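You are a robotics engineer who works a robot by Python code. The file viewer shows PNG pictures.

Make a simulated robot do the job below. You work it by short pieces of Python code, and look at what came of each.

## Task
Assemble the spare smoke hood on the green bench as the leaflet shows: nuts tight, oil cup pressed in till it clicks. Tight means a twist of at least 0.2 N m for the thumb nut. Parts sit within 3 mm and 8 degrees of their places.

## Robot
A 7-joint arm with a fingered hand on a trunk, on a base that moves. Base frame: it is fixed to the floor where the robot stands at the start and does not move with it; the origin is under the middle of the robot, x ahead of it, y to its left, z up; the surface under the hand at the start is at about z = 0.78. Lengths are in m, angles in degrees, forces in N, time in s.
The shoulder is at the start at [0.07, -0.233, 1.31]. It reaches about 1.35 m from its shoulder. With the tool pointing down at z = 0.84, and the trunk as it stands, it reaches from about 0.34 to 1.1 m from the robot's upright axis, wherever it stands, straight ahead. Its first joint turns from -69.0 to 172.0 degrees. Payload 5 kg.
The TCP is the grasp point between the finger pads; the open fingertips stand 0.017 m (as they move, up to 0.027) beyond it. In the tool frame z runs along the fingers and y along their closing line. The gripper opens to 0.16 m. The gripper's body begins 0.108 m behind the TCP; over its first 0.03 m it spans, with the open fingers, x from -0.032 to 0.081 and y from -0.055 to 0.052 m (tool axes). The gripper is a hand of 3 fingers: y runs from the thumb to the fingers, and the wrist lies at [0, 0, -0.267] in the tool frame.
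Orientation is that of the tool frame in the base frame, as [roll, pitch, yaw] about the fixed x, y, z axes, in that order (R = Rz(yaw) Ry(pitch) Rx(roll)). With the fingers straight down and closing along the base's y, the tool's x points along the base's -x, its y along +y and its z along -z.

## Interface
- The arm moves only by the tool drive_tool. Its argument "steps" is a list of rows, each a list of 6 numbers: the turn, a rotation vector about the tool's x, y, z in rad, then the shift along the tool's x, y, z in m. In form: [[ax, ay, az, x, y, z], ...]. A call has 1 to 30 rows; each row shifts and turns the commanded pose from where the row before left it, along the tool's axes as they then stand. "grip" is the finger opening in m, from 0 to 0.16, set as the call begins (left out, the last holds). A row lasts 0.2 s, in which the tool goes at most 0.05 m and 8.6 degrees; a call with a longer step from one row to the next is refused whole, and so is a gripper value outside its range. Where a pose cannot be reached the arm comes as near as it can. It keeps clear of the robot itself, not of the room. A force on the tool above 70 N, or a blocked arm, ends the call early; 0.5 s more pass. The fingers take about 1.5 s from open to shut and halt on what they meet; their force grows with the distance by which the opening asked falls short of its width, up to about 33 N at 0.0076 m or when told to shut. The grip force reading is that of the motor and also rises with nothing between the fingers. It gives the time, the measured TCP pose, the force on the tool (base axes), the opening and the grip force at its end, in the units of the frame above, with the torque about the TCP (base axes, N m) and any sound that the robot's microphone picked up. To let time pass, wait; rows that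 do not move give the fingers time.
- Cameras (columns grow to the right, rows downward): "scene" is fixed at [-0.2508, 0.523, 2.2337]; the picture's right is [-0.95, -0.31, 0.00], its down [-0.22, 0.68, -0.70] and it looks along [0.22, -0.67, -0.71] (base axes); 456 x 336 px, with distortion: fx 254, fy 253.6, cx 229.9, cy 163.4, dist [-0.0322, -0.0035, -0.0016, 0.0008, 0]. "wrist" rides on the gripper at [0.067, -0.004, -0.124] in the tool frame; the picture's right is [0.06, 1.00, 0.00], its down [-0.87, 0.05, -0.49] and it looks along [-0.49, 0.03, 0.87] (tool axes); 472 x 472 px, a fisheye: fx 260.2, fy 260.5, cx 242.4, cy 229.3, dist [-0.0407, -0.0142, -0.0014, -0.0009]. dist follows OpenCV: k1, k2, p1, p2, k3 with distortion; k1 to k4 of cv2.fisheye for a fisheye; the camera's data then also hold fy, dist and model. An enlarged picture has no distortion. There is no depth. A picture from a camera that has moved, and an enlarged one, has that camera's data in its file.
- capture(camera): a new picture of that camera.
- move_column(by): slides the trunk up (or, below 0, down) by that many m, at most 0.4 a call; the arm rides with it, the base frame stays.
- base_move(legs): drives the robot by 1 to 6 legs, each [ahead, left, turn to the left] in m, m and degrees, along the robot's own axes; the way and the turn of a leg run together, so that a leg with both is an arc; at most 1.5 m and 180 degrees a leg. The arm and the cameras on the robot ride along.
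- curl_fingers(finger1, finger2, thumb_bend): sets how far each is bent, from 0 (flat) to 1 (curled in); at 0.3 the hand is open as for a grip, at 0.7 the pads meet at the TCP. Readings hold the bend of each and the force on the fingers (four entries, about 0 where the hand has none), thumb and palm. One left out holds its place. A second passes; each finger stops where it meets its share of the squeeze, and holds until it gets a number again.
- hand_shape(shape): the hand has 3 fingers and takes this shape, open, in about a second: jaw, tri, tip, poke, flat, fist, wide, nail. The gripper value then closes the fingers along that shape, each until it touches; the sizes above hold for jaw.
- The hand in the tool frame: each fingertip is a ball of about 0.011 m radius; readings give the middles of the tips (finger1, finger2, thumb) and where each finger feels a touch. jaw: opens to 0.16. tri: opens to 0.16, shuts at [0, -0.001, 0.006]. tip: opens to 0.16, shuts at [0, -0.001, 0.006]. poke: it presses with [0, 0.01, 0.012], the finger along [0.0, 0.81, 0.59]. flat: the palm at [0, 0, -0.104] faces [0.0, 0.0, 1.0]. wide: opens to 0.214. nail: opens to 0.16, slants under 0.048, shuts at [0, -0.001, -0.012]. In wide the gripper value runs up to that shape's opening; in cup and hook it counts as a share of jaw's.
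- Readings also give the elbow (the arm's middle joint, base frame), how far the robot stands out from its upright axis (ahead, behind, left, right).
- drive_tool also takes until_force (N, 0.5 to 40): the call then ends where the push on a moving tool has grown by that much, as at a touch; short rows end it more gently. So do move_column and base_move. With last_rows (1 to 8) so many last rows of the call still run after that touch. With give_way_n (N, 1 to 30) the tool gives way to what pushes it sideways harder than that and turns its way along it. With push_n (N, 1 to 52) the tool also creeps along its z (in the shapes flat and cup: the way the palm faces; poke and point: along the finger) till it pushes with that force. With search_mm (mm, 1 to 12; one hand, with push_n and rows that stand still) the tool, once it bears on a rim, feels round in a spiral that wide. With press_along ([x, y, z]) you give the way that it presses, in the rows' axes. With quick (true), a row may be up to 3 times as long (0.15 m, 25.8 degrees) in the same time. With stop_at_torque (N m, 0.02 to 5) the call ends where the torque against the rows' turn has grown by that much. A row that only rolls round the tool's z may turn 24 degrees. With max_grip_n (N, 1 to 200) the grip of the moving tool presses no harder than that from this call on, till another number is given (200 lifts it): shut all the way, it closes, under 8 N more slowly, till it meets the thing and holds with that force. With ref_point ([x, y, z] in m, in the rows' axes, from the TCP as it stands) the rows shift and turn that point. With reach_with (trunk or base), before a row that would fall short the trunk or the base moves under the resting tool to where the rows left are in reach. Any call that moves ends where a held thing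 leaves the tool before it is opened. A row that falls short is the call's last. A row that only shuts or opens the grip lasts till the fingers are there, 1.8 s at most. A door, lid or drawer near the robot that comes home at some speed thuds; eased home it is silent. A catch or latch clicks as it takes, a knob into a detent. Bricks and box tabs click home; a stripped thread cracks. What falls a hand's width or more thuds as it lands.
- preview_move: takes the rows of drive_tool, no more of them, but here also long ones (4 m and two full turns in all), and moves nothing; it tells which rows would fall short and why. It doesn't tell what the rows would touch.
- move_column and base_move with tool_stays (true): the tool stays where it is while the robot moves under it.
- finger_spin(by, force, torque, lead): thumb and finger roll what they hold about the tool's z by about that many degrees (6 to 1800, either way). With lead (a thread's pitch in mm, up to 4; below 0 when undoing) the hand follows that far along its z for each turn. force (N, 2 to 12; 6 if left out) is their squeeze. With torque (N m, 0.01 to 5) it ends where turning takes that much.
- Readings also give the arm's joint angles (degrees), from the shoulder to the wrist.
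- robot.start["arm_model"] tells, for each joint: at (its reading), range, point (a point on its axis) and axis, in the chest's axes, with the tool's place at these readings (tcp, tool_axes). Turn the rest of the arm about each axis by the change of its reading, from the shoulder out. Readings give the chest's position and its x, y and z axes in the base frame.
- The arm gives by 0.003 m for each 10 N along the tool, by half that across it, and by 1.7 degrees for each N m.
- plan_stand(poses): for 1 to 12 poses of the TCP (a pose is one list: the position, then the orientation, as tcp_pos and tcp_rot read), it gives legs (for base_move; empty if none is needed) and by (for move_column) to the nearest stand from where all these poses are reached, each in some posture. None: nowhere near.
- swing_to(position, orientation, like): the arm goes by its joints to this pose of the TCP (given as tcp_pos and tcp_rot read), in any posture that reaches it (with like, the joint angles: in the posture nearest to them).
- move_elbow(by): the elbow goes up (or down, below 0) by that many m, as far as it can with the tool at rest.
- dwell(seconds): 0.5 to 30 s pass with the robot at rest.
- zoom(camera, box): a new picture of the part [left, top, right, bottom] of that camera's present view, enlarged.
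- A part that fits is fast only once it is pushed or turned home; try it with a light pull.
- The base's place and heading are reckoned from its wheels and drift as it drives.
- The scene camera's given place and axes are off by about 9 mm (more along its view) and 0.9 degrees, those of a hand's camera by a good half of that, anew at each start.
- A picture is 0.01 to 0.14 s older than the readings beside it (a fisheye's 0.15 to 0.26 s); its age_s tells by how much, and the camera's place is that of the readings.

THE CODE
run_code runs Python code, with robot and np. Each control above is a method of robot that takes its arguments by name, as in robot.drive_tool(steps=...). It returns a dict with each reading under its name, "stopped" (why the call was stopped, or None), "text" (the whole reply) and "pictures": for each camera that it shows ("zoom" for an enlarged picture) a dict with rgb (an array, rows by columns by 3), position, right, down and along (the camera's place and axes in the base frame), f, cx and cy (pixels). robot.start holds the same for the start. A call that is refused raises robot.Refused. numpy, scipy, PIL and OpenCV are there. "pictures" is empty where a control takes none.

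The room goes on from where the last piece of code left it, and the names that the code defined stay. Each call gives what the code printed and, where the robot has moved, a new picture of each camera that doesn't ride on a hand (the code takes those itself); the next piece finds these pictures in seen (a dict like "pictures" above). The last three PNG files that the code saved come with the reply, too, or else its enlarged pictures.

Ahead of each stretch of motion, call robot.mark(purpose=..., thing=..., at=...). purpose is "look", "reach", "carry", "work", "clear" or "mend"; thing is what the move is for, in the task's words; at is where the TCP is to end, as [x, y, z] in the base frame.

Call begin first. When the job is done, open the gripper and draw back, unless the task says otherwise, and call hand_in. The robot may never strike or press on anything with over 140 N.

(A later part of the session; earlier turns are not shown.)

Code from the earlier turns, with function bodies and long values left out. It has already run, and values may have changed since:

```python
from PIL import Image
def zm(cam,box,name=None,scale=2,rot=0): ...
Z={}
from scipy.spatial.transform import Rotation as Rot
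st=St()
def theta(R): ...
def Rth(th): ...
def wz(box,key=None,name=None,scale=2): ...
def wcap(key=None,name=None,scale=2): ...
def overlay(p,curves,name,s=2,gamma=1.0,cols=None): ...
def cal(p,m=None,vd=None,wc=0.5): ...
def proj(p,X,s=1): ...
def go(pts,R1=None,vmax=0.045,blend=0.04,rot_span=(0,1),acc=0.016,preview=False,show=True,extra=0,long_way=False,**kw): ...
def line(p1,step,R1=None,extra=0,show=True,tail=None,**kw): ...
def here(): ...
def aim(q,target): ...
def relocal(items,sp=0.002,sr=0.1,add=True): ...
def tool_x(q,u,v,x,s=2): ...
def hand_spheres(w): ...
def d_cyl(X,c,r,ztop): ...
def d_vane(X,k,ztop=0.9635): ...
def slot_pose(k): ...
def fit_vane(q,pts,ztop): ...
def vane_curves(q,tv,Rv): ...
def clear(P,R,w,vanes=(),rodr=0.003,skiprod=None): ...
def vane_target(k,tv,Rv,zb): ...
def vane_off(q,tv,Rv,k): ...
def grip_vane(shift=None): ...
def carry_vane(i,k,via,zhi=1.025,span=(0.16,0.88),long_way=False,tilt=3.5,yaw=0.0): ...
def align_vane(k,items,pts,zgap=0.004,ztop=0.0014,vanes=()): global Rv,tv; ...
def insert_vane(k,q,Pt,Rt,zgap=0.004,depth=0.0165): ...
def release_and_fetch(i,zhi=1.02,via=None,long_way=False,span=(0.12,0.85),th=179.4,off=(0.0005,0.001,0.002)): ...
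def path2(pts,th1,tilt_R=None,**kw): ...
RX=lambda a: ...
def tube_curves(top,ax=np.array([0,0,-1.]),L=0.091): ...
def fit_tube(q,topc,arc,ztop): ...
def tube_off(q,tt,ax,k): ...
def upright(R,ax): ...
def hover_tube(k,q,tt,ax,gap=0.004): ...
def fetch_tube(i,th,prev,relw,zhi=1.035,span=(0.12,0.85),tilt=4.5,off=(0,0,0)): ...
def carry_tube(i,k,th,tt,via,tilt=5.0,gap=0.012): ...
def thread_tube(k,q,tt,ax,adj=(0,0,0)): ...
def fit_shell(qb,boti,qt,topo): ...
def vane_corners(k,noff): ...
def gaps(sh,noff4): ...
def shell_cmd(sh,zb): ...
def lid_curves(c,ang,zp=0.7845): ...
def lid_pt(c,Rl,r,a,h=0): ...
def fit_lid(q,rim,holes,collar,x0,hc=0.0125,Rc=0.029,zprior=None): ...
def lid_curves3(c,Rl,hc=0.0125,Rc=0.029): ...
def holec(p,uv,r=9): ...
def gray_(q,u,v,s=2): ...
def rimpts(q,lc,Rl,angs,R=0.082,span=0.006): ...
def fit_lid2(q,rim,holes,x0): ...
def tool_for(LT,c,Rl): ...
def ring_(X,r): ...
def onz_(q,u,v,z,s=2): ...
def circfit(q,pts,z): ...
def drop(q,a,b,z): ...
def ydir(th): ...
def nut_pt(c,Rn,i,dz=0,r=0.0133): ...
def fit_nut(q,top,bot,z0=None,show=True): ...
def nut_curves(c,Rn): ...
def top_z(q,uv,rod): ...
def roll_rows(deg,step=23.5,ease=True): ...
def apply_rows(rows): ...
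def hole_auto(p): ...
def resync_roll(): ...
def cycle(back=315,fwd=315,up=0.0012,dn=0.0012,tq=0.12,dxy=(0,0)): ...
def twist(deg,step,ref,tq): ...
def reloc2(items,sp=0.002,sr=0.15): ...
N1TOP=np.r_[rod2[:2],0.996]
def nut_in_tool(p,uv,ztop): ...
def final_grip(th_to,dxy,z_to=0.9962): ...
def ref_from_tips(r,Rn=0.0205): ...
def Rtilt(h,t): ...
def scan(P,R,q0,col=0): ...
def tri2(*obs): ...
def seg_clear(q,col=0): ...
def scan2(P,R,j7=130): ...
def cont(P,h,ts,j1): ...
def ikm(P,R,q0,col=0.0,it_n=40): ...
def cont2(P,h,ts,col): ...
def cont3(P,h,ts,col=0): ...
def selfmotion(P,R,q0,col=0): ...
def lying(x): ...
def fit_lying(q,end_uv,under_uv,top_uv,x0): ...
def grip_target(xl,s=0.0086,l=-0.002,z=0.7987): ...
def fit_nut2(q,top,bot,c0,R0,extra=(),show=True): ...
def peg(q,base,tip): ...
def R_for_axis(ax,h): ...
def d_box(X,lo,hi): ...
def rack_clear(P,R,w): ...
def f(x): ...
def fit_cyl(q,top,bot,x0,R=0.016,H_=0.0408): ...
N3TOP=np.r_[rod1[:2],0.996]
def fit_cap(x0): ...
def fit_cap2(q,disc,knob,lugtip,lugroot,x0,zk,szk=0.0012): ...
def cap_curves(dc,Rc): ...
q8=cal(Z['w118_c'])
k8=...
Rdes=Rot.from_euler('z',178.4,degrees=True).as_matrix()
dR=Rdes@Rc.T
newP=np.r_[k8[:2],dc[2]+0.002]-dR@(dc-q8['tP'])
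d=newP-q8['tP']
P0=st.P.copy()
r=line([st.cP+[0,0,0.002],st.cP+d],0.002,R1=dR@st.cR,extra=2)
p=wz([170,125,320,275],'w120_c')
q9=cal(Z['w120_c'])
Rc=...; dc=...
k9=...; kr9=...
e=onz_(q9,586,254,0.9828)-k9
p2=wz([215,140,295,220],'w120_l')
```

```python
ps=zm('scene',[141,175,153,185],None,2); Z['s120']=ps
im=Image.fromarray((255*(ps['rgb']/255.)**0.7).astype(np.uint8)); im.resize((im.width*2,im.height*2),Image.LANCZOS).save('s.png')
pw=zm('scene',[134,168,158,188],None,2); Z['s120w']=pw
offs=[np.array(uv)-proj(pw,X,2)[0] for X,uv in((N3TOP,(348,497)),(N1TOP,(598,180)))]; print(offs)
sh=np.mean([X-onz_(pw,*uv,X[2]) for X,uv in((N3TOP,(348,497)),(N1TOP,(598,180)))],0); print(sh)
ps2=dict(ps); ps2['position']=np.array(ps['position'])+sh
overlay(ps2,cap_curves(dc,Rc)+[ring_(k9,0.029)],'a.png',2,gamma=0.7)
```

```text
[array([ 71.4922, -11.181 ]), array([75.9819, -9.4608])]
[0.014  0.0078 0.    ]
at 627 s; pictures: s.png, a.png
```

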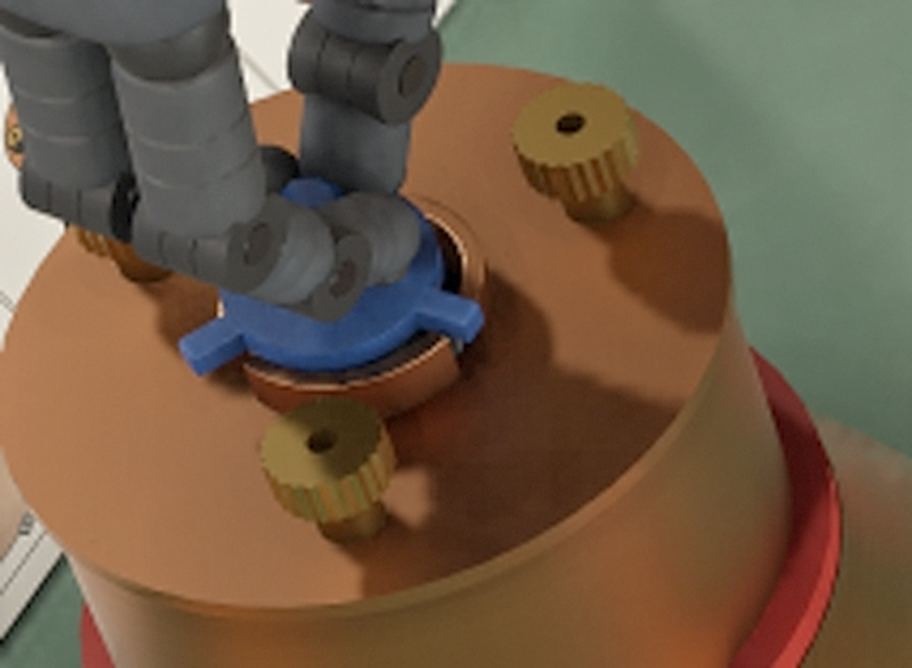

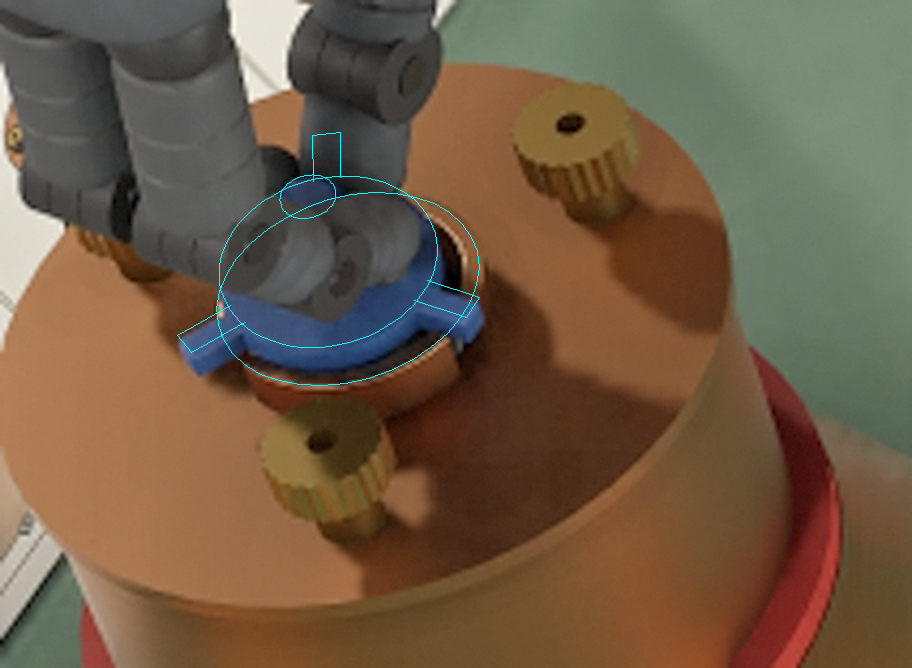

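```python
Rv=Rth(theta(st.cR)-2.3); dR=Rv@st.cR.T
newP=np.r_[k9[:2]+[0.0002,0.0],dc[2]-0.004]-dR@(dc-q9['tP']); d=newP-q9['tP']; print(np.round(d*1000,1))
P0=st.P.copy()
r=line([st.cP+[d[0],d[1],-0.0005],st.cP+d],0.0015,R1=Rv,extra=2); print('left',np.round((P0+d-st.P)*1000,2),r['finger forces'])
q=cal(wcap('w121')); p=wz([170,125,320,275],'w121_c'); overlay(cal(p),[],'a.png',2,gamma=0.6)
zm('scene',[134,168,158,188],'s.png',2)
```

```text
[-0.7 -2.7 -4.6]
t=628.5 p=[0.6382, -0.3395, 1.0093] rot=[179.9, 0.4] th=84.8 F=[-0.4, -1.2, 1.4] T=[0.03, 0.01, 0.01] w=0.0 gf=4.9 j=[105, 55, -120, 119, -71, -1, 68]
   > mean force: [-0.35, -0.15, 0.73]
   > touch: [[0.0085, 0.0075, 0.0031], [-0.0078, 0.006, 0.008], [-0.0006, 0.0012, 0.0035]]
   err mm [-0.89 -1.92 -1.62] deg [ 0.07 -0.41 -0.88]
left [-0.84  0.3   1.32] [1.9, 1.6, 0.0, 0.0, 2.0, 0.0]
at 629 s; pictures: scene, a.png, s.png
```

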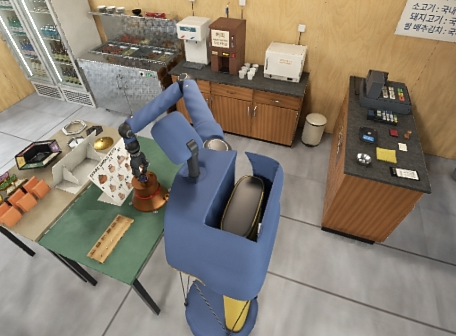

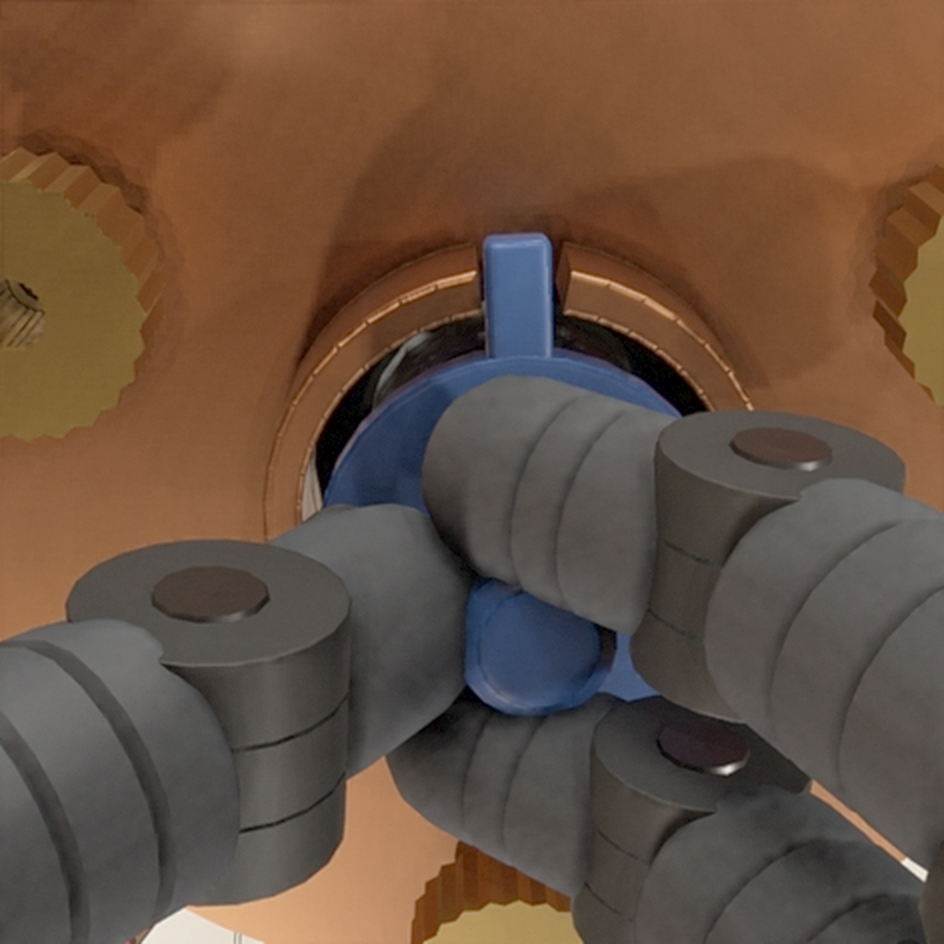

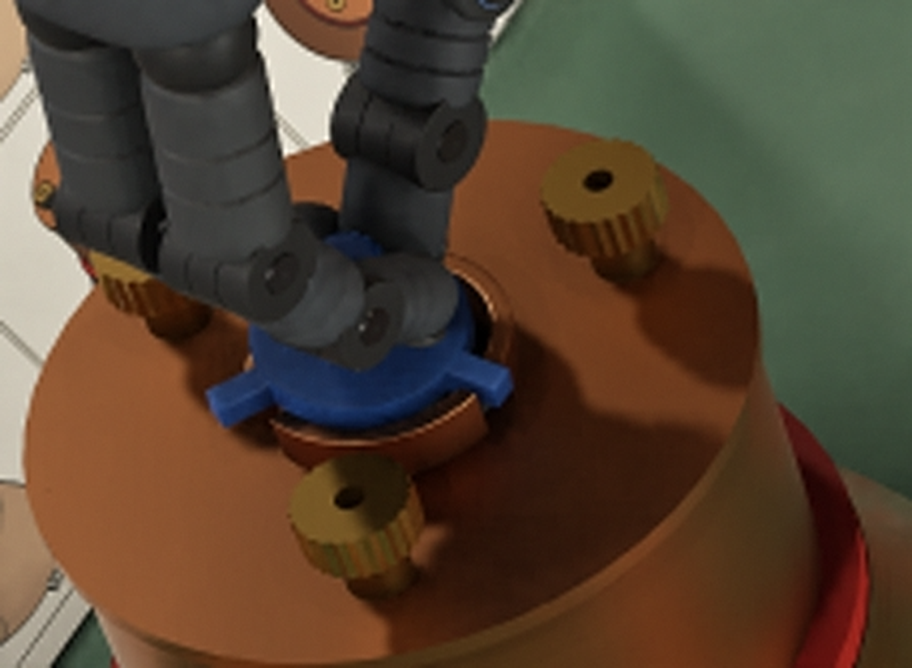

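```python
import inspect
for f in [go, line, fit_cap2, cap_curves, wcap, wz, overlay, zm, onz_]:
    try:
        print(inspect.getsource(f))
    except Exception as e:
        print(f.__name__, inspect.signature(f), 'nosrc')
print(st['P'], st['r'].keys())
print(st['r']['text'])
print(k9)
wz([170,125,320,275],'w122_c','w122_c.png')
zm('scene',[134,168,158,188],'s122.png',2)
```

```text
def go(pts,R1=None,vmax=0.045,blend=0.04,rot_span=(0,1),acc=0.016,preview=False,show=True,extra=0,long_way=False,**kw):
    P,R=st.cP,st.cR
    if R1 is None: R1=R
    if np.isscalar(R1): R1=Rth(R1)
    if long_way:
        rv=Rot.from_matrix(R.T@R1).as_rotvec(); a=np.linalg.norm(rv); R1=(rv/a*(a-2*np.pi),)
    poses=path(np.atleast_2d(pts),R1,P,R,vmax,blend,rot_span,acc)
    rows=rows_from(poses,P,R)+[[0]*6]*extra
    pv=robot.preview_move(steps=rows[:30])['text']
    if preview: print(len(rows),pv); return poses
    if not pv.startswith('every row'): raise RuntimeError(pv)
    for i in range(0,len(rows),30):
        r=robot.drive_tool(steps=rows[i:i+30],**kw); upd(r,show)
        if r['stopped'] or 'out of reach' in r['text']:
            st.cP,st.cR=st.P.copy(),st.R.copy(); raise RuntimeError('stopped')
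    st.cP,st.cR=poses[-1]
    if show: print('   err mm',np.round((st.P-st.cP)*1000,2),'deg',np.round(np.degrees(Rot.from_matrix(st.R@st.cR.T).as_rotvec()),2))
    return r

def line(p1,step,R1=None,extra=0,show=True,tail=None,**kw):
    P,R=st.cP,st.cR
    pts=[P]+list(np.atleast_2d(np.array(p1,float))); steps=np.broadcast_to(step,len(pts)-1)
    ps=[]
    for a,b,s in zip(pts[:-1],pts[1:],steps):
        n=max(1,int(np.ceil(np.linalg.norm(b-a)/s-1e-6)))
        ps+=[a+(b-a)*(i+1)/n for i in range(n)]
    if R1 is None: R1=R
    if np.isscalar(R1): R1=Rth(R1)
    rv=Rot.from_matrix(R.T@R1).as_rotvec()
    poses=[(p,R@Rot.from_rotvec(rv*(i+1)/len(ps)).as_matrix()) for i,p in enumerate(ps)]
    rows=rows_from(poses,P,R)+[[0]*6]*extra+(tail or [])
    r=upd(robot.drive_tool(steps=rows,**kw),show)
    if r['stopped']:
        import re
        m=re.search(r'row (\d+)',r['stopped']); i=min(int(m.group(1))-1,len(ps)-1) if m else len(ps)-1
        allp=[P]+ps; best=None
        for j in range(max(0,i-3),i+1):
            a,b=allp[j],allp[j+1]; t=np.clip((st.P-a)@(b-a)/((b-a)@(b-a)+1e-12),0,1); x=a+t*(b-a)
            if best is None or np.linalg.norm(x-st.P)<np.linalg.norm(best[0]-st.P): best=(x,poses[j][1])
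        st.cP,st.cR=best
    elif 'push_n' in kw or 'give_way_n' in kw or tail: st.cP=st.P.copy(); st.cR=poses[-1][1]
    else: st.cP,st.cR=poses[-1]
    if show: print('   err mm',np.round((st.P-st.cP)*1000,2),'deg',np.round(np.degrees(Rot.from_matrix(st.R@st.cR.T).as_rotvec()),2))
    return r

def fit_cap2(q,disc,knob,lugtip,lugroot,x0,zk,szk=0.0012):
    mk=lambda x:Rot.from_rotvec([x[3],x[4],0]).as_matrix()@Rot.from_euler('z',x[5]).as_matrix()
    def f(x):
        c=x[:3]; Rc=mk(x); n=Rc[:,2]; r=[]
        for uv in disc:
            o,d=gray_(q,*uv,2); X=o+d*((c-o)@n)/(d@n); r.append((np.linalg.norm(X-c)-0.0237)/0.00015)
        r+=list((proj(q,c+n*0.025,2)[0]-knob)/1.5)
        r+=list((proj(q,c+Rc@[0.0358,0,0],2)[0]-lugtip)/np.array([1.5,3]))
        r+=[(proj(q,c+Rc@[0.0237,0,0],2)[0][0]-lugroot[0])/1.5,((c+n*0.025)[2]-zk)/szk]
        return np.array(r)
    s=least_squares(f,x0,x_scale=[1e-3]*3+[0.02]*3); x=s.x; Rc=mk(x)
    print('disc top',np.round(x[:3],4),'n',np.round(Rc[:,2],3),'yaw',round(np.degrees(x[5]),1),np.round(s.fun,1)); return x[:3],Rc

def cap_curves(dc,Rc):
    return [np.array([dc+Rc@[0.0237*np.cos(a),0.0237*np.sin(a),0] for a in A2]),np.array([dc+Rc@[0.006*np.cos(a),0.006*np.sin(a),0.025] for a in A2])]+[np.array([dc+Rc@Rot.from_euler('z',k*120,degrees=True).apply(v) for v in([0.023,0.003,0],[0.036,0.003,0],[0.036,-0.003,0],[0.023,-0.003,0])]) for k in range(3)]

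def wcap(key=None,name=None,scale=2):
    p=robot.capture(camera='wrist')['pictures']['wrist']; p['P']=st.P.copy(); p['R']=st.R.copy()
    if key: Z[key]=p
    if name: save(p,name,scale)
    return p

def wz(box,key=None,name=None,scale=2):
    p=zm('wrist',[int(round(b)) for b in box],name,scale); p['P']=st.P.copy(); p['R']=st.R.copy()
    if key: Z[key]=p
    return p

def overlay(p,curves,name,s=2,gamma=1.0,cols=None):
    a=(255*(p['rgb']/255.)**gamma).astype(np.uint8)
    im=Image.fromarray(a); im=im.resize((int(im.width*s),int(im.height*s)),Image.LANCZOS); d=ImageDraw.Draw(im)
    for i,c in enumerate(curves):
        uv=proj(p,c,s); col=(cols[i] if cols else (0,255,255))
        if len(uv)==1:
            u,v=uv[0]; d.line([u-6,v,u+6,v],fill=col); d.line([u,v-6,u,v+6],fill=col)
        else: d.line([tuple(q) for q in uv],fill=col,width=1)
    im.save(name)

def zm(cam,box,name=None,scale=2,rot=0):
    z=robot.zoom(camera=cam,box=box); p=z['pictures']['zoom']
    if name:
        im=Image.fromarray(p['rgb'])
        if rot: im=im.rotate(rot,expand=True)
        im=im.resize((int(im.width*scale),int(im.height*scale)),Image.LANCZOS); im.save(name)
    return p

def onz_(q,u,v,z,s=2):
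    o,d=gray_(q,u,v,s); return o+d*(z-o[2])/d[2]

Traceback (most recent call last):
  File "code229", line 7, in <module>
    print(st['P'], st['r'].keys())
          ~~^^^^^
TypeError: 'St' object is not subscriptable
at 629 s; pictures: none, as the robot has not moved
```

```python
print(st.P, st.cP, theta(st.R))
print(st.r['text'])
print(k9)
wz([170,125,320,275],'w122_c','w122_c.png')
zm('scene',[134,168,158,188],'s122.png',2)
wcap('w122','w122.png',2)
```

```text
[ 0.6382 -0.3395  1.0093] [ 0.6391 -0.3376  1.0109] 84.80069812673865
time_s: 628.5
tcp_pos: [0.6382, -0.3395, 1.0093]
tcp_rot: [179.9, 0.4, 174.8]
wrist_force: [-0.4, -1.2, 1.4]
mean force: [-0.35, -0.15, 0.73]
wrist_torque: [0.03, 0.01, 0.01]
grip_width: 0.0
finger_force: 4.9
shape: tip
bend: [0.71, 0.72, 0.7]
finger forces: [1.9, 1.6, 0.0, 0.0, 2.0, 0.0]
fingertips: [[0.0148, 0.0075, 0.0051], [-0.0156, 0.005, 0.0063], [-0.0006, -0.0068, 0.0041]]
touch: [[0.0085, 0.0075, 0.0031], [-0.0078, 0.006, 0.008], [-0.0006, 0.0012, 0.0035]]
joint angles: [105.3, 54.6, -119.7, 119.4, -70.7, -1.2, 67.6]
elbow: [0.4134, -0.6705, 1.5148]
joints allow a turn about the tool's z of: [100.0, -240.0]
trunk travel left (down, up): [-0.83, 0.11]
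robot x, y, heading: [-0.0003, -0.001, 0.1]
stands out: [0.704, 0.28, 0.28, 0.774]
chest position: [0.0052, -0.0061, 1.4405]
chest axes: [[1.0, 0.0, -0.0038], [0.0, 1.0, 0.0048], [0.0038, -0.0048, 1.0]]
[ 0.6376 -0.33    0.9828]
at 629 s; pictures: w122_c.png, s122.png, w122.png
```

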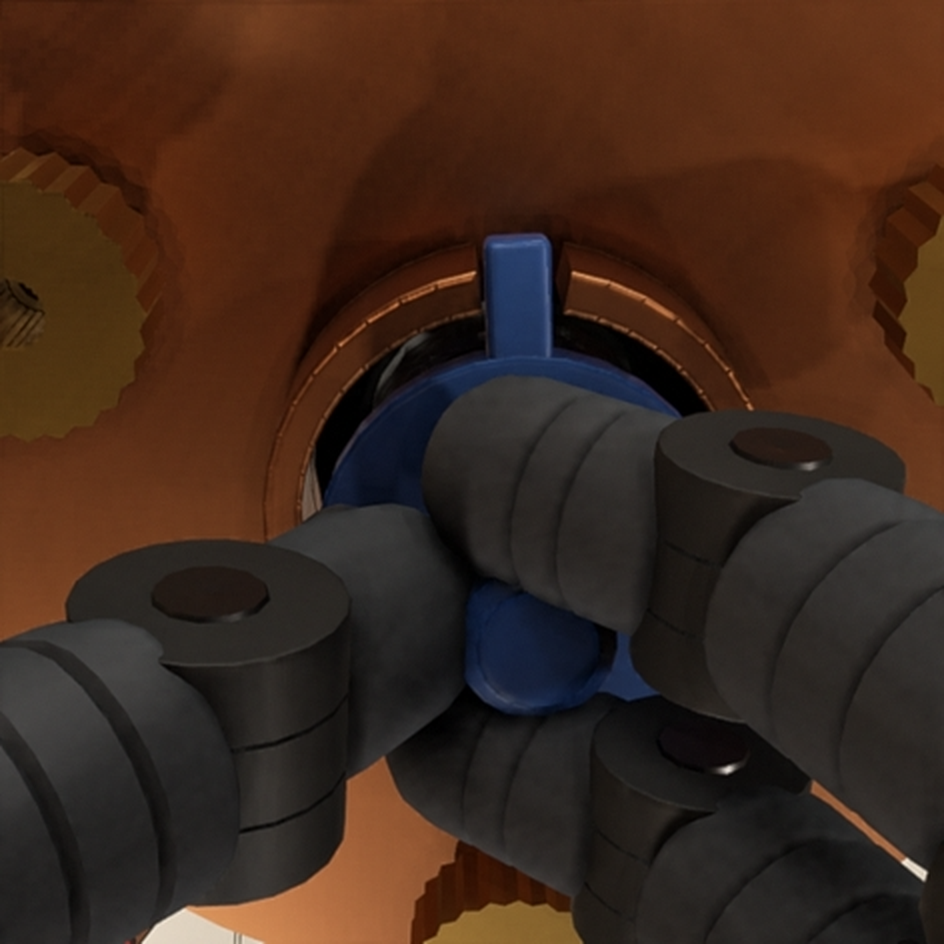

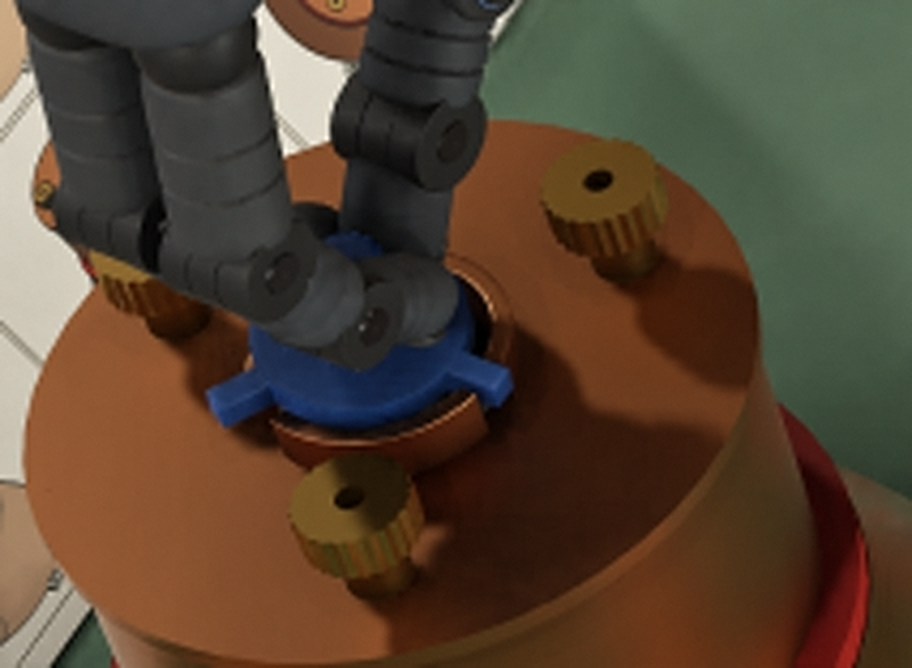

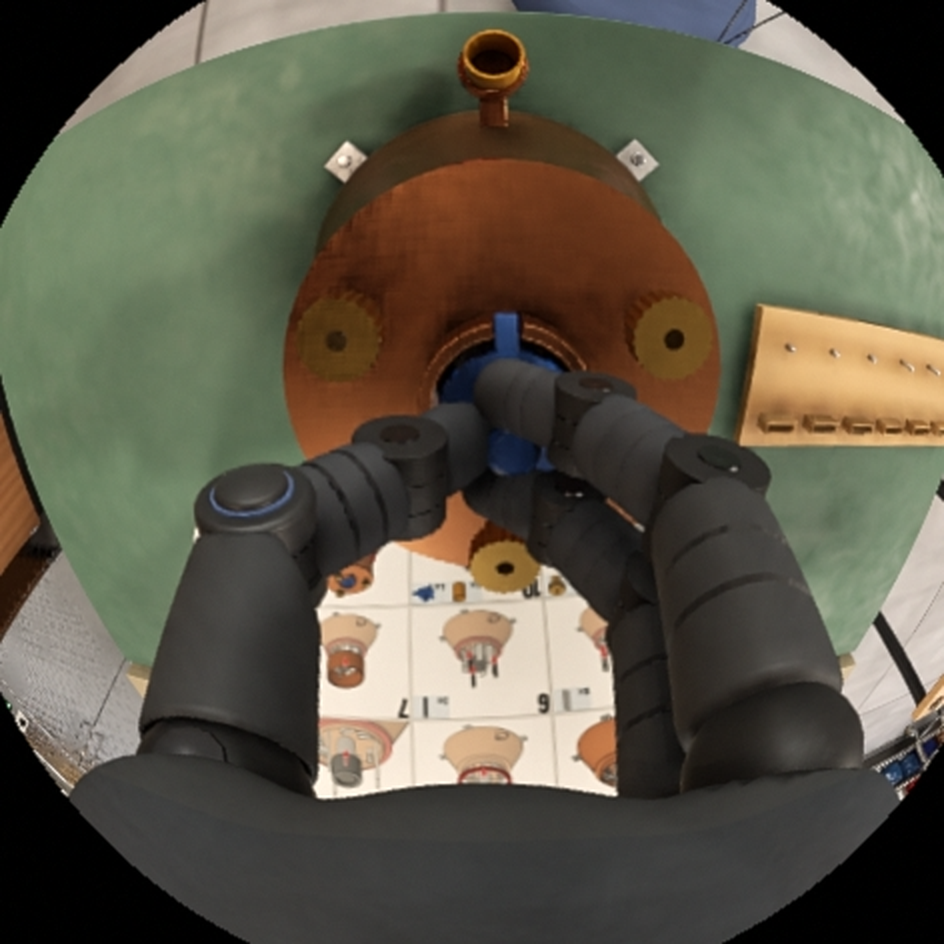

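```python
q=Z['w122_c']
a=(255*(q['rgb']/255.)**0.55).astype(np.uint8)
Image.fromarray(a).resize((944,944),Image.LANCZOS).save('g122.png')
inner=[(470,312),(410,333),(350,380),(315,430),(303,490),(580,314),(640,337),(690,378),(712,406)]
outer=[(470,274),(400,297),(338,345),(297,402),(272,470),(580,274),(640,297),(700,341),(745,400)]
for z in (0.981,0.983,0.985):
    print(z,circfit(q,inner,z),circfit(q,outer,z))
dc,Rc=fit_cap2(q,[(324,503),(350,440),(400,385),(450,362),(520,354),(600,367),(660,399)],(535,655),(518,245),(519,355),[0.6396,-0.3293,0.992,0,0,np.pi],1.016,0.003)
overlay(q,cap_curves(dc,Rc)+[ring_(k9,0.025),ring_(k9,0.029)],'o122.png',2,0.6)
```

```text
0.981 (array([ 0.6395, -0.3317,  0.981 ]), np.float64(0.024787713661837067)) (array([ 0.6388, -0.3318,  0.981 ]), np.float64(0.027885098724198157))
0.983 (array([ 0.6386, -0.3318,  0.983 ]), np.float64(0.024466004204830725)) (array([ 0.6379, -0.3319,  0.983 ]), np.float64(0.027523189590855007))
0.985 (array([ 0.6377, -0.3319,  0.985 ]), np.float64(0.024144294747841594)) (array([ 0.637 , -0.3319,  0.985 ]), np.float64(0.027161280457505717))
disc top [ 0.6442 -0.3314  0.9792] n [-0.012  0.016  1.   ] yaw 180.1 [-2.5 -0.2  3.5  2.2 -1.5 -1.6 -0.1 -0.8 -0.2  0.  -2.  -0.1 -3.9]
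at 629 s; pictures: g122.png, o122.png
```

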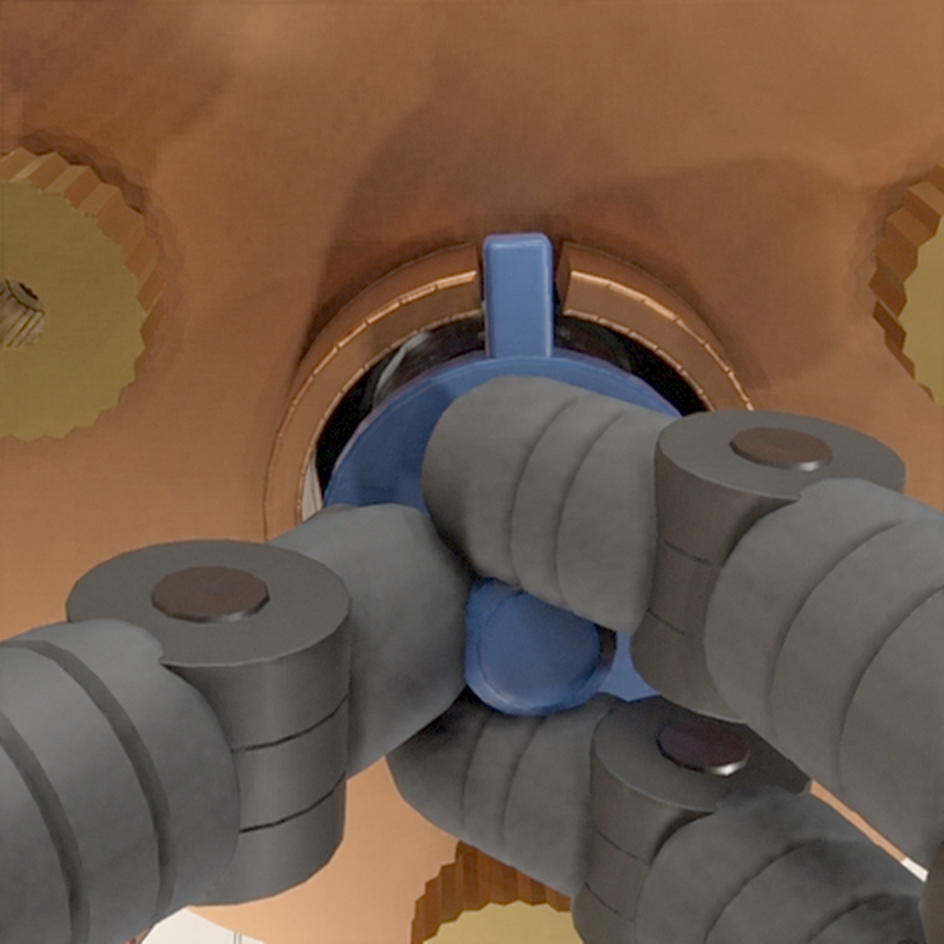

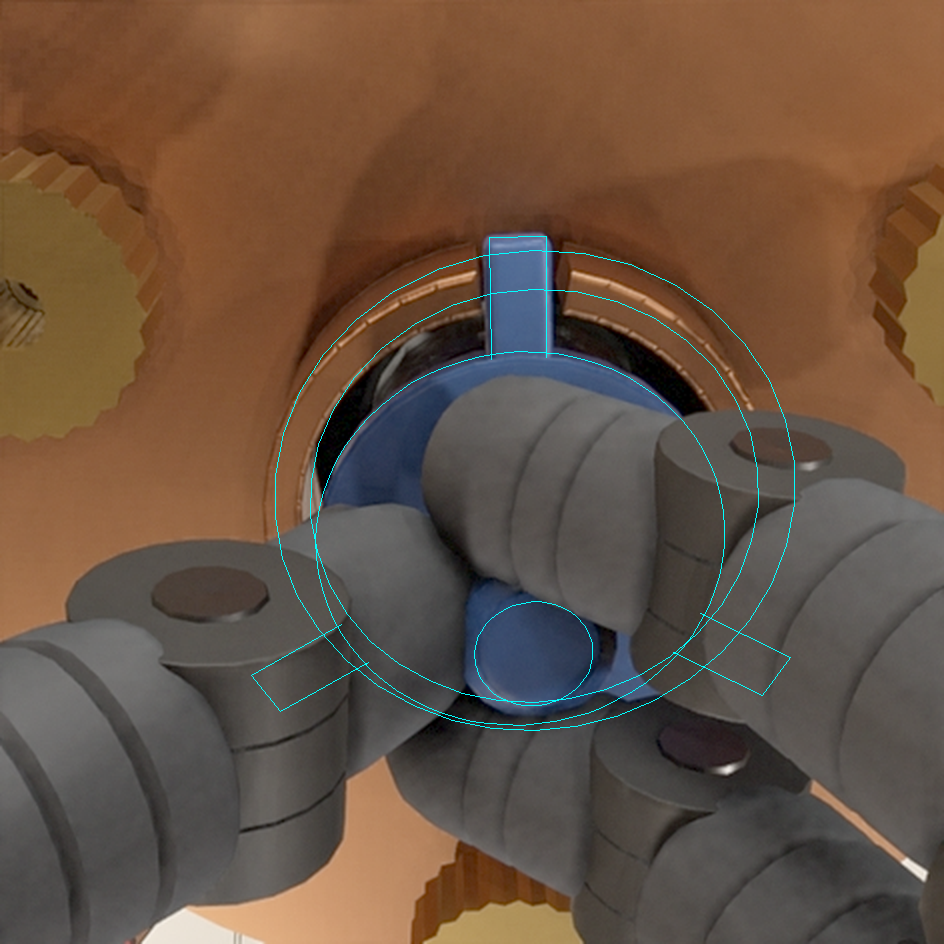

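```python
print(list(Z.keys())[-40:])
q2=wz([205,150,290,235],'w122_d')
a=(255*(q2['rgb']/255.)**0.55).astype(np.uint8)
Image.fromarray(a).resize((944,944),Image.LANCZOS).save('g122d.png')
s2=zm('scene',[138,174,150,184])
a=(255*(s2['rgb']/255.)**0.6).astype(np.uint8)
im=Image.fromarray(a); im.resize((im.width*2,im.height*2),Image.LANCZOS).save('s122d.png')
print(im.size)
```

```text
['w109', 'w109_hold', 'w109_cup', 'w109_B', 'w109_n1', 'w109_col', 'w110', 'w110_c', 'w111', 'w111_c', 'w112', 'w112_c', 'w113', 'w113_c', 'w114', 'w114_c', 'w115', 'w115_c', 'w116', 'w116_c', 'w116_n3', 'w116_n2', 'w116_lug', 'w117', 'w117_lug', 'w118', 'w118_lug', 'w118_c', 'w118_k', 'w119', 'w119_c', 'w120', 'w120_c', 'w120_l', 's120', 's120w', 'w121', 'w121_c', 'w122_c', 'w122']
(456, 334)
at 629 s; pictures: g122d.png, s122d.png
```

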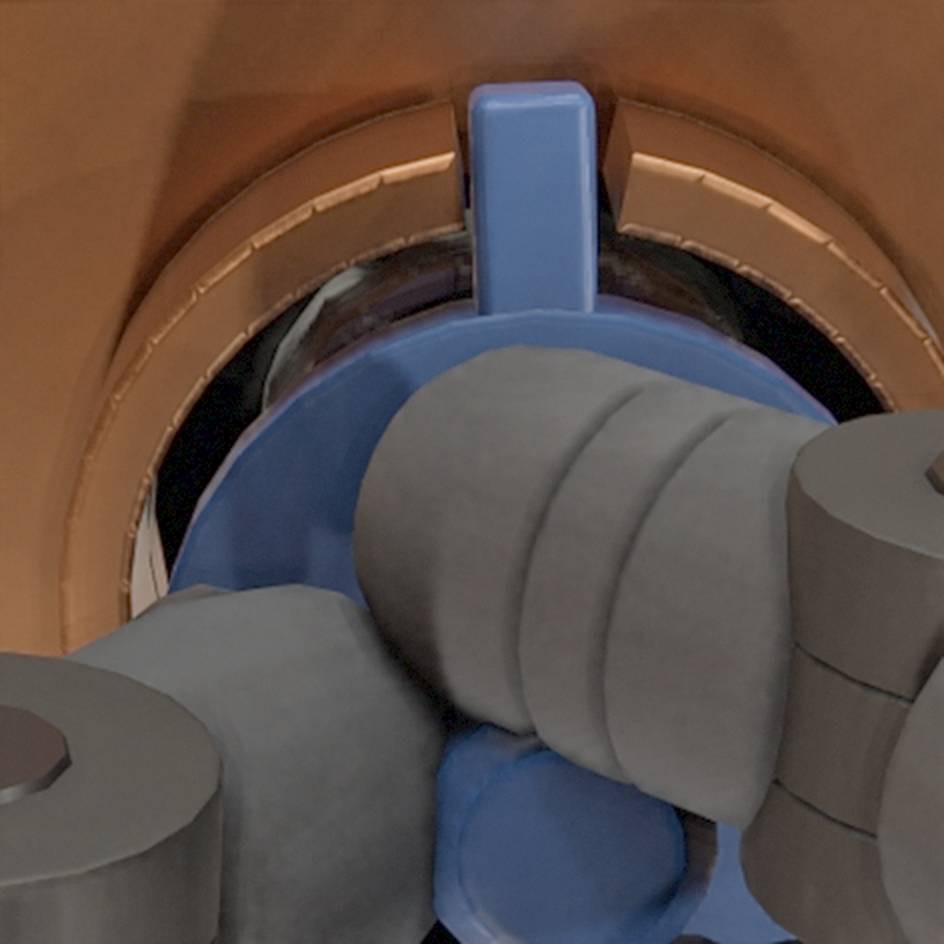

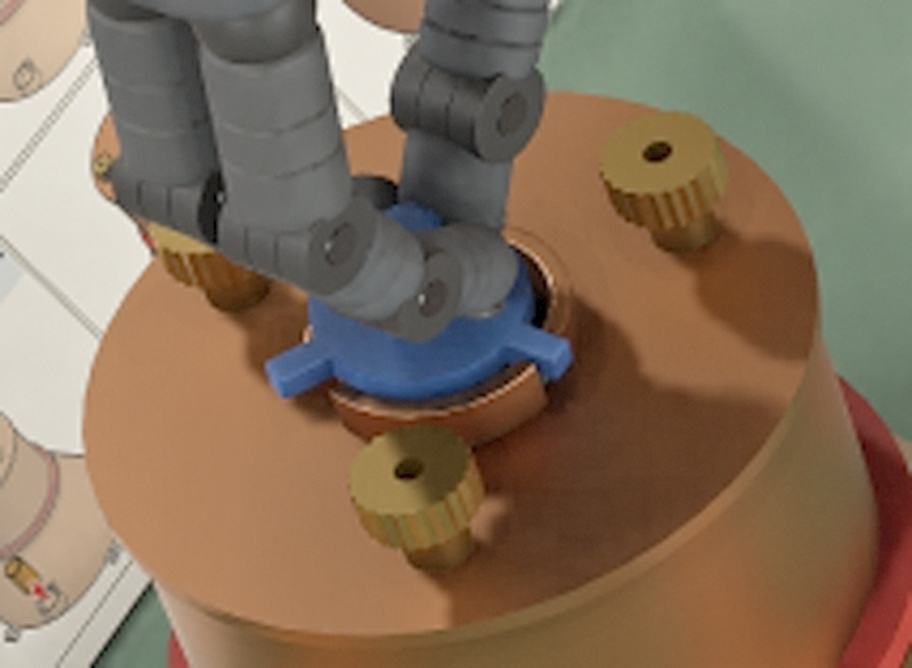

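```python
q=Z['w122_d']
inner=[(462,232),(400,248),(340,272),(280,315),(215,380),(160,465),(133,540),(128,610),(620,232),(680,245),(740,272),(800,312),(850,360),(888,405)]
outer=[(452,153),(380,173),(315,203),(250,245),(195,292),(150,343),(634,153),(700,172),(770,203),(830,240),(885,285),(925,335)]
sil=[(167,592),(198,503),(240,437),(300,377),(370,333),(440,305),(620,297),(690,317),(760,355),(835,418)]
top=[(205,505),(250,442),(310,386),(380,346),(450,318),(530,309),(610,312),(690,331),(760,367)]
for z in (0.981,0.983):
    print(z,'in',circfit(q,inner,z),'out',circfit(q,outer,z))
    print('  sil',circfit(q,sil,z),'top',circfit(q,top,z+0.007))
ci,ri=circfit(q,inner,0.983)
for nm,uv,z in [('notchL_in',(462,232),.983),('notchR_in',(620,232),.983),('notchL_out',(452,153),.983),('notchR_out',(634,153),.983),('lug tipL',(472,100),.988),('lug tipR',(594,100),.988),('lug rootL',(478,312),.988),('lug rootR',(594,312),.988),('knob',(572,850),1.015)]:
    X=onz_(q,*uv,z); print(nm,np.round(X,4),np.round((X-ci)[:2]*1000,1))
print(q['position'])
for k in ['w109','w110_c','w113_c','w115_c','w116_c','w118_c']:
    print(k,Z[k]['P'])
ims=[Image.fromarray((255*(Z[k]['rgb']/255.)**0.6).astype(np.uint8)).resize((472,472)) for k in ['w111_c','w113_c','w115_c','w116_c','w118_c','w120_c']]
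M=Image.new('RGB',(472*3,472*2))
for i,m in enumerate(ims): M.paste(m,(472*(i%3),472*(i//3)))
M.save('hist.png')
```

```text
0.981 in (array([ 0.6401, -0.3316,  0.981 ]), np.float64(0.024761792518780665)) out (array([ 0.6389, -0.3316,  0.981 ]), np.float64(0.028033250330731535))
  sil (array([ 0.6422, -0.3313,  0.981 ]), np.float64(0.02298954219207226)) top (array([ 0.6399, -0.3314,  0.988 ]), np.float64(0.02205283594595234))
0.983 in (array([ 0.6392, -0.3317,  0.983 ]), np.float64(0.024440419481545825)) out (array([ 0.638 , -0.3317,  0.983 ]), np.float64(0.027669418399119152))
  sil (array([ 0.6413, -0.3314,  0.983 ]), np.float64(0.022691170456948892)) top (array([ 0.639 , -0.3315,  0.99  ]), np.float64(0.021753001330785716))
notchL_in [ 0.615  -0.3356  0.983 ] [-24.2  -3.9]
notchR_in [ 0.6152 -0.3267  0.983 ] [-23.9   5. ]
notchL_out [ 0.6106 -0.3361  0.983 ] [-28.6  -4.4]
notchR_out [ 0.6108 -0.326   0.983 ] [-28.3   5.7]
lug tipL [ 0.6064 -0.335   0.988 ] [-32.7  -3.3]
lug tipR [ 0.6066 -0.3285  0.988 ] [-32.6   3.2]
lug rootL [ 0.618  -0.3348  0.988 ] [-21.2  -3.2]
lug rootR [ 0.6182 -0.3285  0.988 ] [-21.    3.2]
knob [ 0.637 -0.331  1.015] [-2.2  0.7]
[ 0.5697 -0.3371  1.1351]
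w109 [ 0.6097 -0.2784  0.9959]
w110_c [ 0.6248 -0.1643  0.8198]
w113_c [ 0.4866 -0.3305  0.8588]
w115_c [ 0.5146 -0.015   0.8127]
w116_c [ 0.6346 -0.3378  1.0233]
w118_c [ 0.637  -0.3341  1.0129]
at 629 s; pictures: hist.png
```

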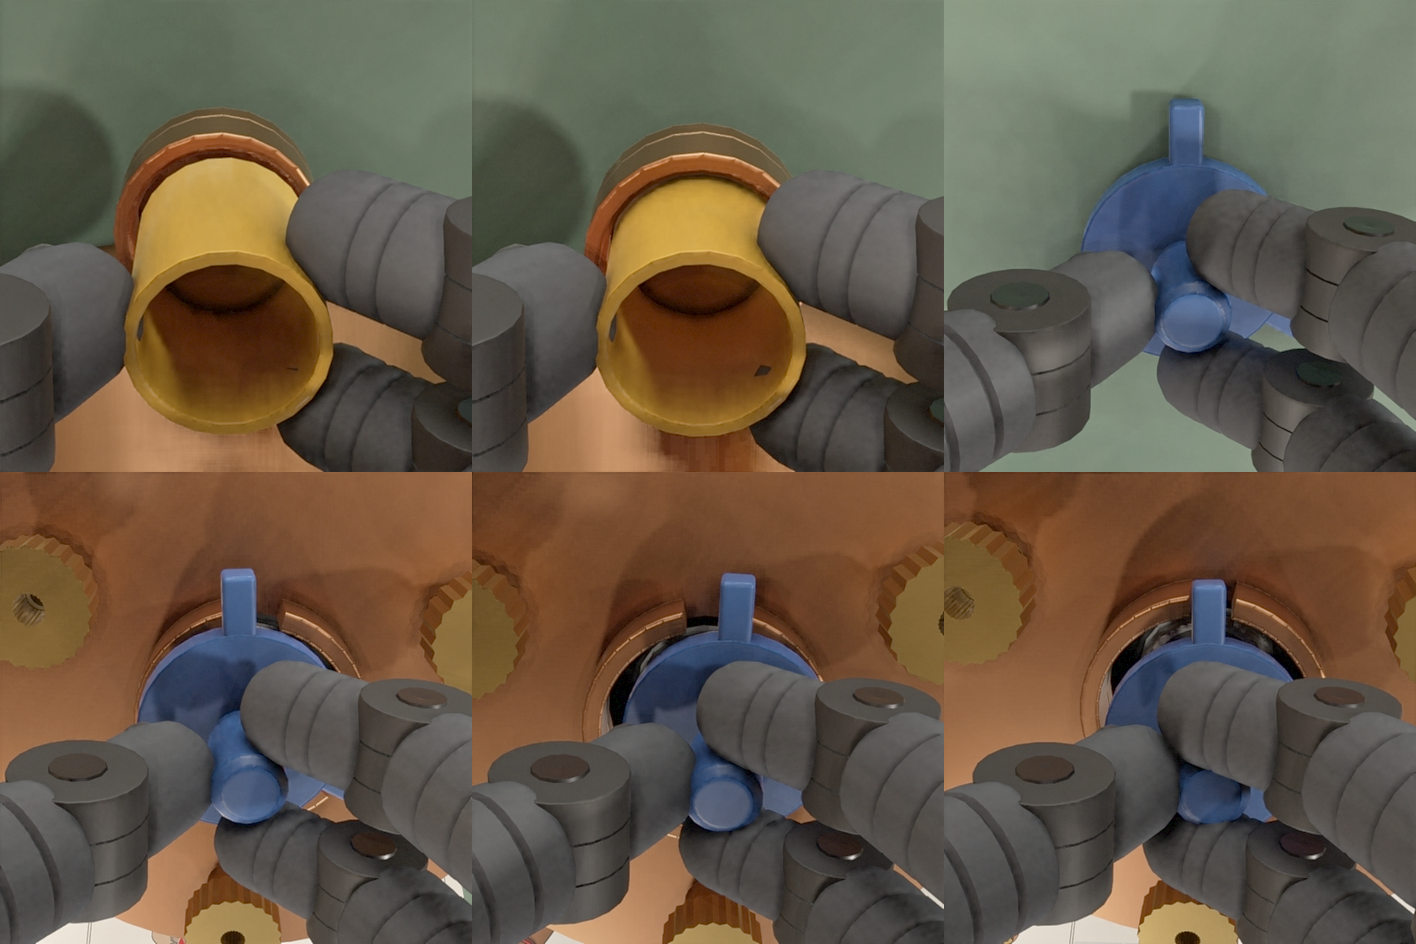

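```python
tgt=st.cP+np.array([-0.0030,-0.0008,-0.001])
robot.mark(purpose='mend',thing='blue cap',at=[round(float(v),4) for v in tgt])
R1=Rot.from_euler('z',-1.5,degrees=True).as_matrix()@st.cR
r=line(tgt,0.0012,R1=R1,extra=2)
print(r['text'])
q=wz([205,150,290,235],'w123_d')
a=(255*(q['rgb']/255.)**0.55).astype(np.uint8)
Image.fromarray(a).resize((944,944),Image.LANCZOS).save('g123d.png')
s2=zm('scene',[134,168,158,188],'s123.png',2); Z['s123']=s2
```

```text
t=629.7 p=[0.6353, -0.3389, 1.01] rot=[179.8, 0.3] th=83.5 F=[-0.1, 0.3, -0.2] T=[0.0, 0.01, 0.02] w=0.0 gf=5.3 j=[105, 55, -120, 120, -71, -1, 69]
   > mean force: [-0.1, 0.2, -0.6]
   > touch: [[0.0082, 0.0081, 0.0028], -, [0.0001, 0.0013, 0.0043]]
   err mm [-0.79 -0.52  0.08] deg [ 0.17 -0.32 -0.68]
time_s: 629.7
tcp_pos: [0.6353, -0.3389, 1.01]
tcp_rot: [179.8, 0.3, 173.5]
wrist_force: [-0.1, 0.3, -0.2]
mean force: [-0.1, 0.2, -0.6]
wrist_torque: [0.0, 0.01, 0.02]
grip_width: 0.0
finger_force: 5.3
shape: tip
bend: [0.71, 0.72, 0.7]
finger forces: [1.6, 0.0, 0.0, 0.0, 1.8, 0.1]
fingertips: [[0.0149, 0.0085, 0.0058], [-0.0157, 0.0034, 0.0049], [0.0004, -0.0062, 0.0041]]
touch: [[0.0082, 0.0081, 0.0028], -, [0.0001, 0.0013, 0.0043]]
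joint angles: [105.2, 54.9, -119.6, 119.8, -70.8, -1.3, 69.0]
elbow: [0.4114, -0.6757, 1.5141]
joints allow a turn about the tool's z of: [100.0, -240.0]
trunk travel left (down, up): [-0.83, 0.11]
robot x, y, heading: [-0.0003, -0.001, 0.1]
stands out: [0.701, 0.28, 0.28, 0.776]
chest position: [0.0054, -0.0061, 1.4405]
chest axes: [[1.0, 0.0, -0.004], [0.0, 1.0, 0.0049], [0.004, -0.0049, 1.0]]
at 630 s; pictures: scene, g123d.png, s123.png
```

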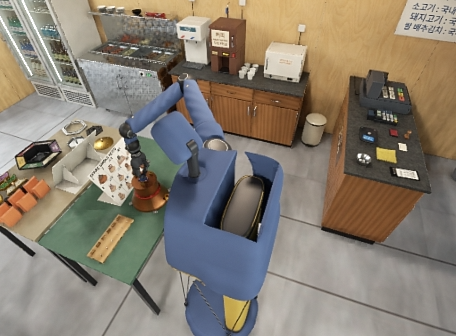

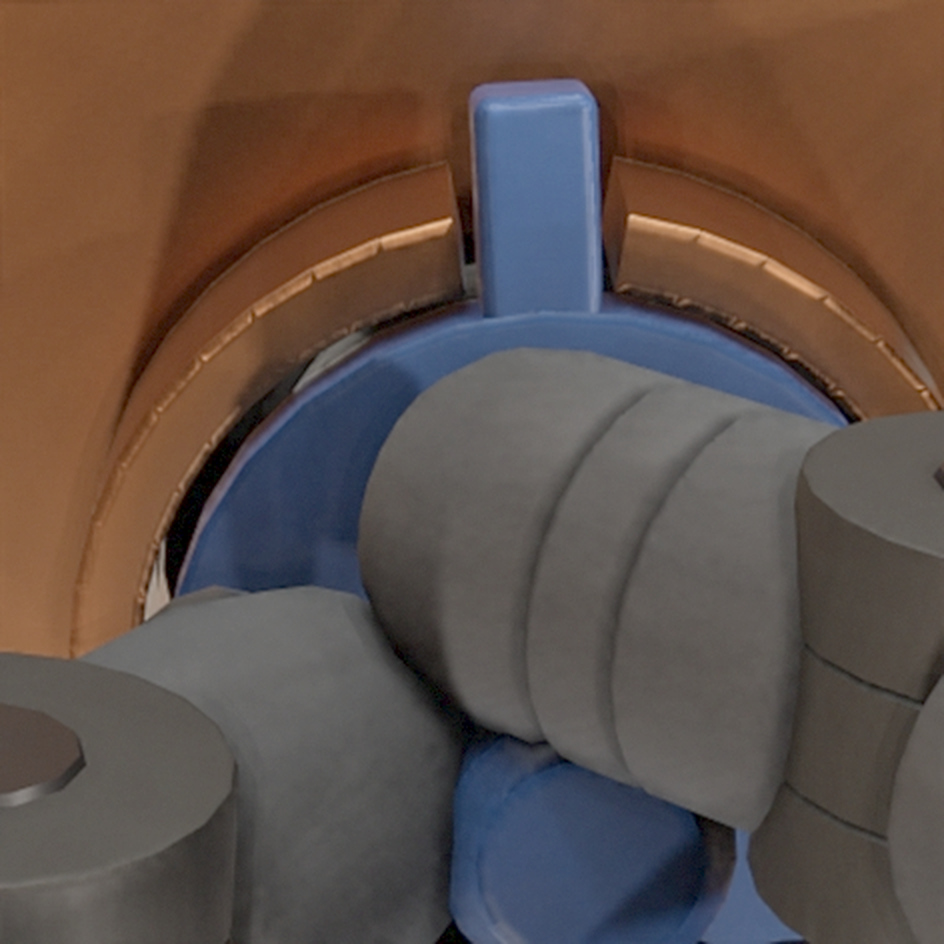

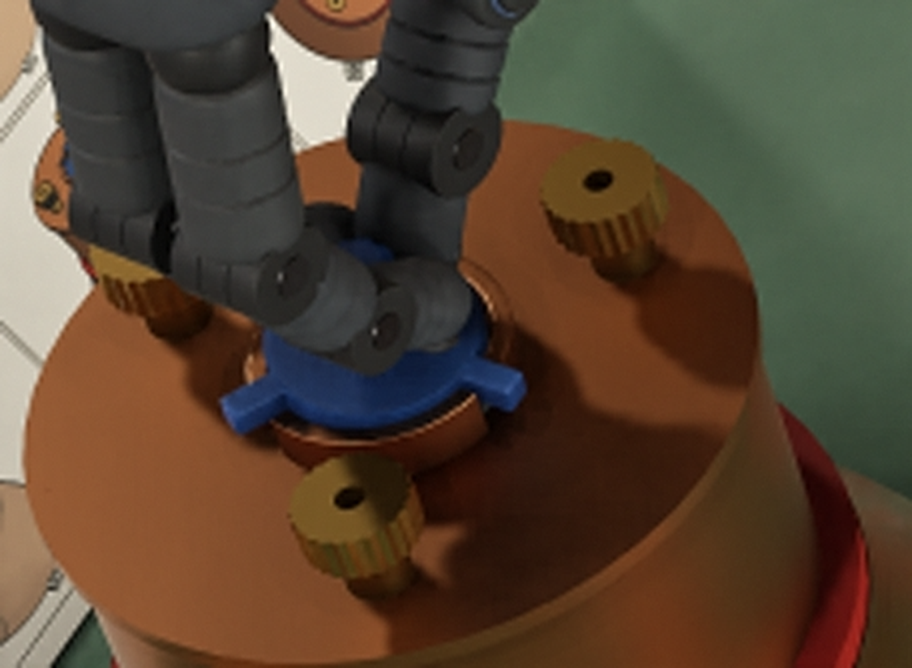

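```python
tgt=st.cP+np.array([0.0008,0.0,-0.010])
robot.mark(purpose='carry',thing='blue cap',at=[round(float(v),4) for v in tgt])
r=line([st.cP+np.array([0.0005,0,-0.002]),tgt],0.0015,extra=2,until_force=2.5)
print(r['text'])
q=wz([195,140,300,245],'w124_d')
a=(255*(q['rgb']/255.)**0.55).astype(np.uint8)
Image.fromarray(a).resize((944,944),Image.LANCZOS).save('g124d.png')
s2=zm('scene',[134,168,158,188],'s124.png',2); Z['s124']=s2
```

```text
t=631.2 p=[0.6348, -0.3397, 1.0063] rot=[179.8, 0.3] th=83.5 F=[-0.1, -1.1, -0.9] T=[0.0, -0.03, 0.0] w=0.0 gf=6.1 j=[105, 55, -120, 120, -71, -2, 69]
   > touch: [-, [-0.0075, 0.0066, 0.0005], -]
   > stopped in row 5: touch
   err mm [-1.85 -1.32 -0.07] deg [ 0.17 -0.32 -0.68]
time_s: 631.2
tcp_pos: [0.6348, -0.3397, 1.0063]
tcp_rot: [179.8, 0.3, 173.5]
wrist_force: [-0.1, -1.1, -0.9]
wrist_torque: [0.0, -0.03, 0.0]
grip_width: 0.0
finger_force: 6.1
shape: tip
bend: [0.71, 0.73, 0.7]
finger forces: [0.0, 1.4, 0.0, 0.0, 0.0, 0.0]
fingertips: [[0.0149, 0.0085, 0.0058], [-0.0147, 0.0029, 0.0051], [0.0004, -0.0062, 0.0041]]
touch: [-, [-0.0075, 0.0066, 0.0005], -]
joint angles: [104.9, 54.9, -119.5, 119.6, -70.7, -1.5, 68.8]
elbow: [0.4116, -0.6767, 1.5122]
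joints allow a turn about the tool's z of: [100.0, -240.0]
trunk travel left (down, up): [-0.83, 0.11]
robot x, y, heading: [-0.0003, -0.001, 0.1]
stands out: [0.702, 0.28, 0.28, 0.776]
chest position: [0.0055, -0.0063, 1.4405]
chest axes: [[1.0, 0.0, -0.0041], [0.0, 1.0, 0.005], [0.0041, -0.005, 1.0]]
stopped in row 5: the force on the tool changed by as much as was asked; the commanded pose now lies on the row's line, as far along as the tool got
at 631 s; pictures: scene, g124d.png, s124.png
```

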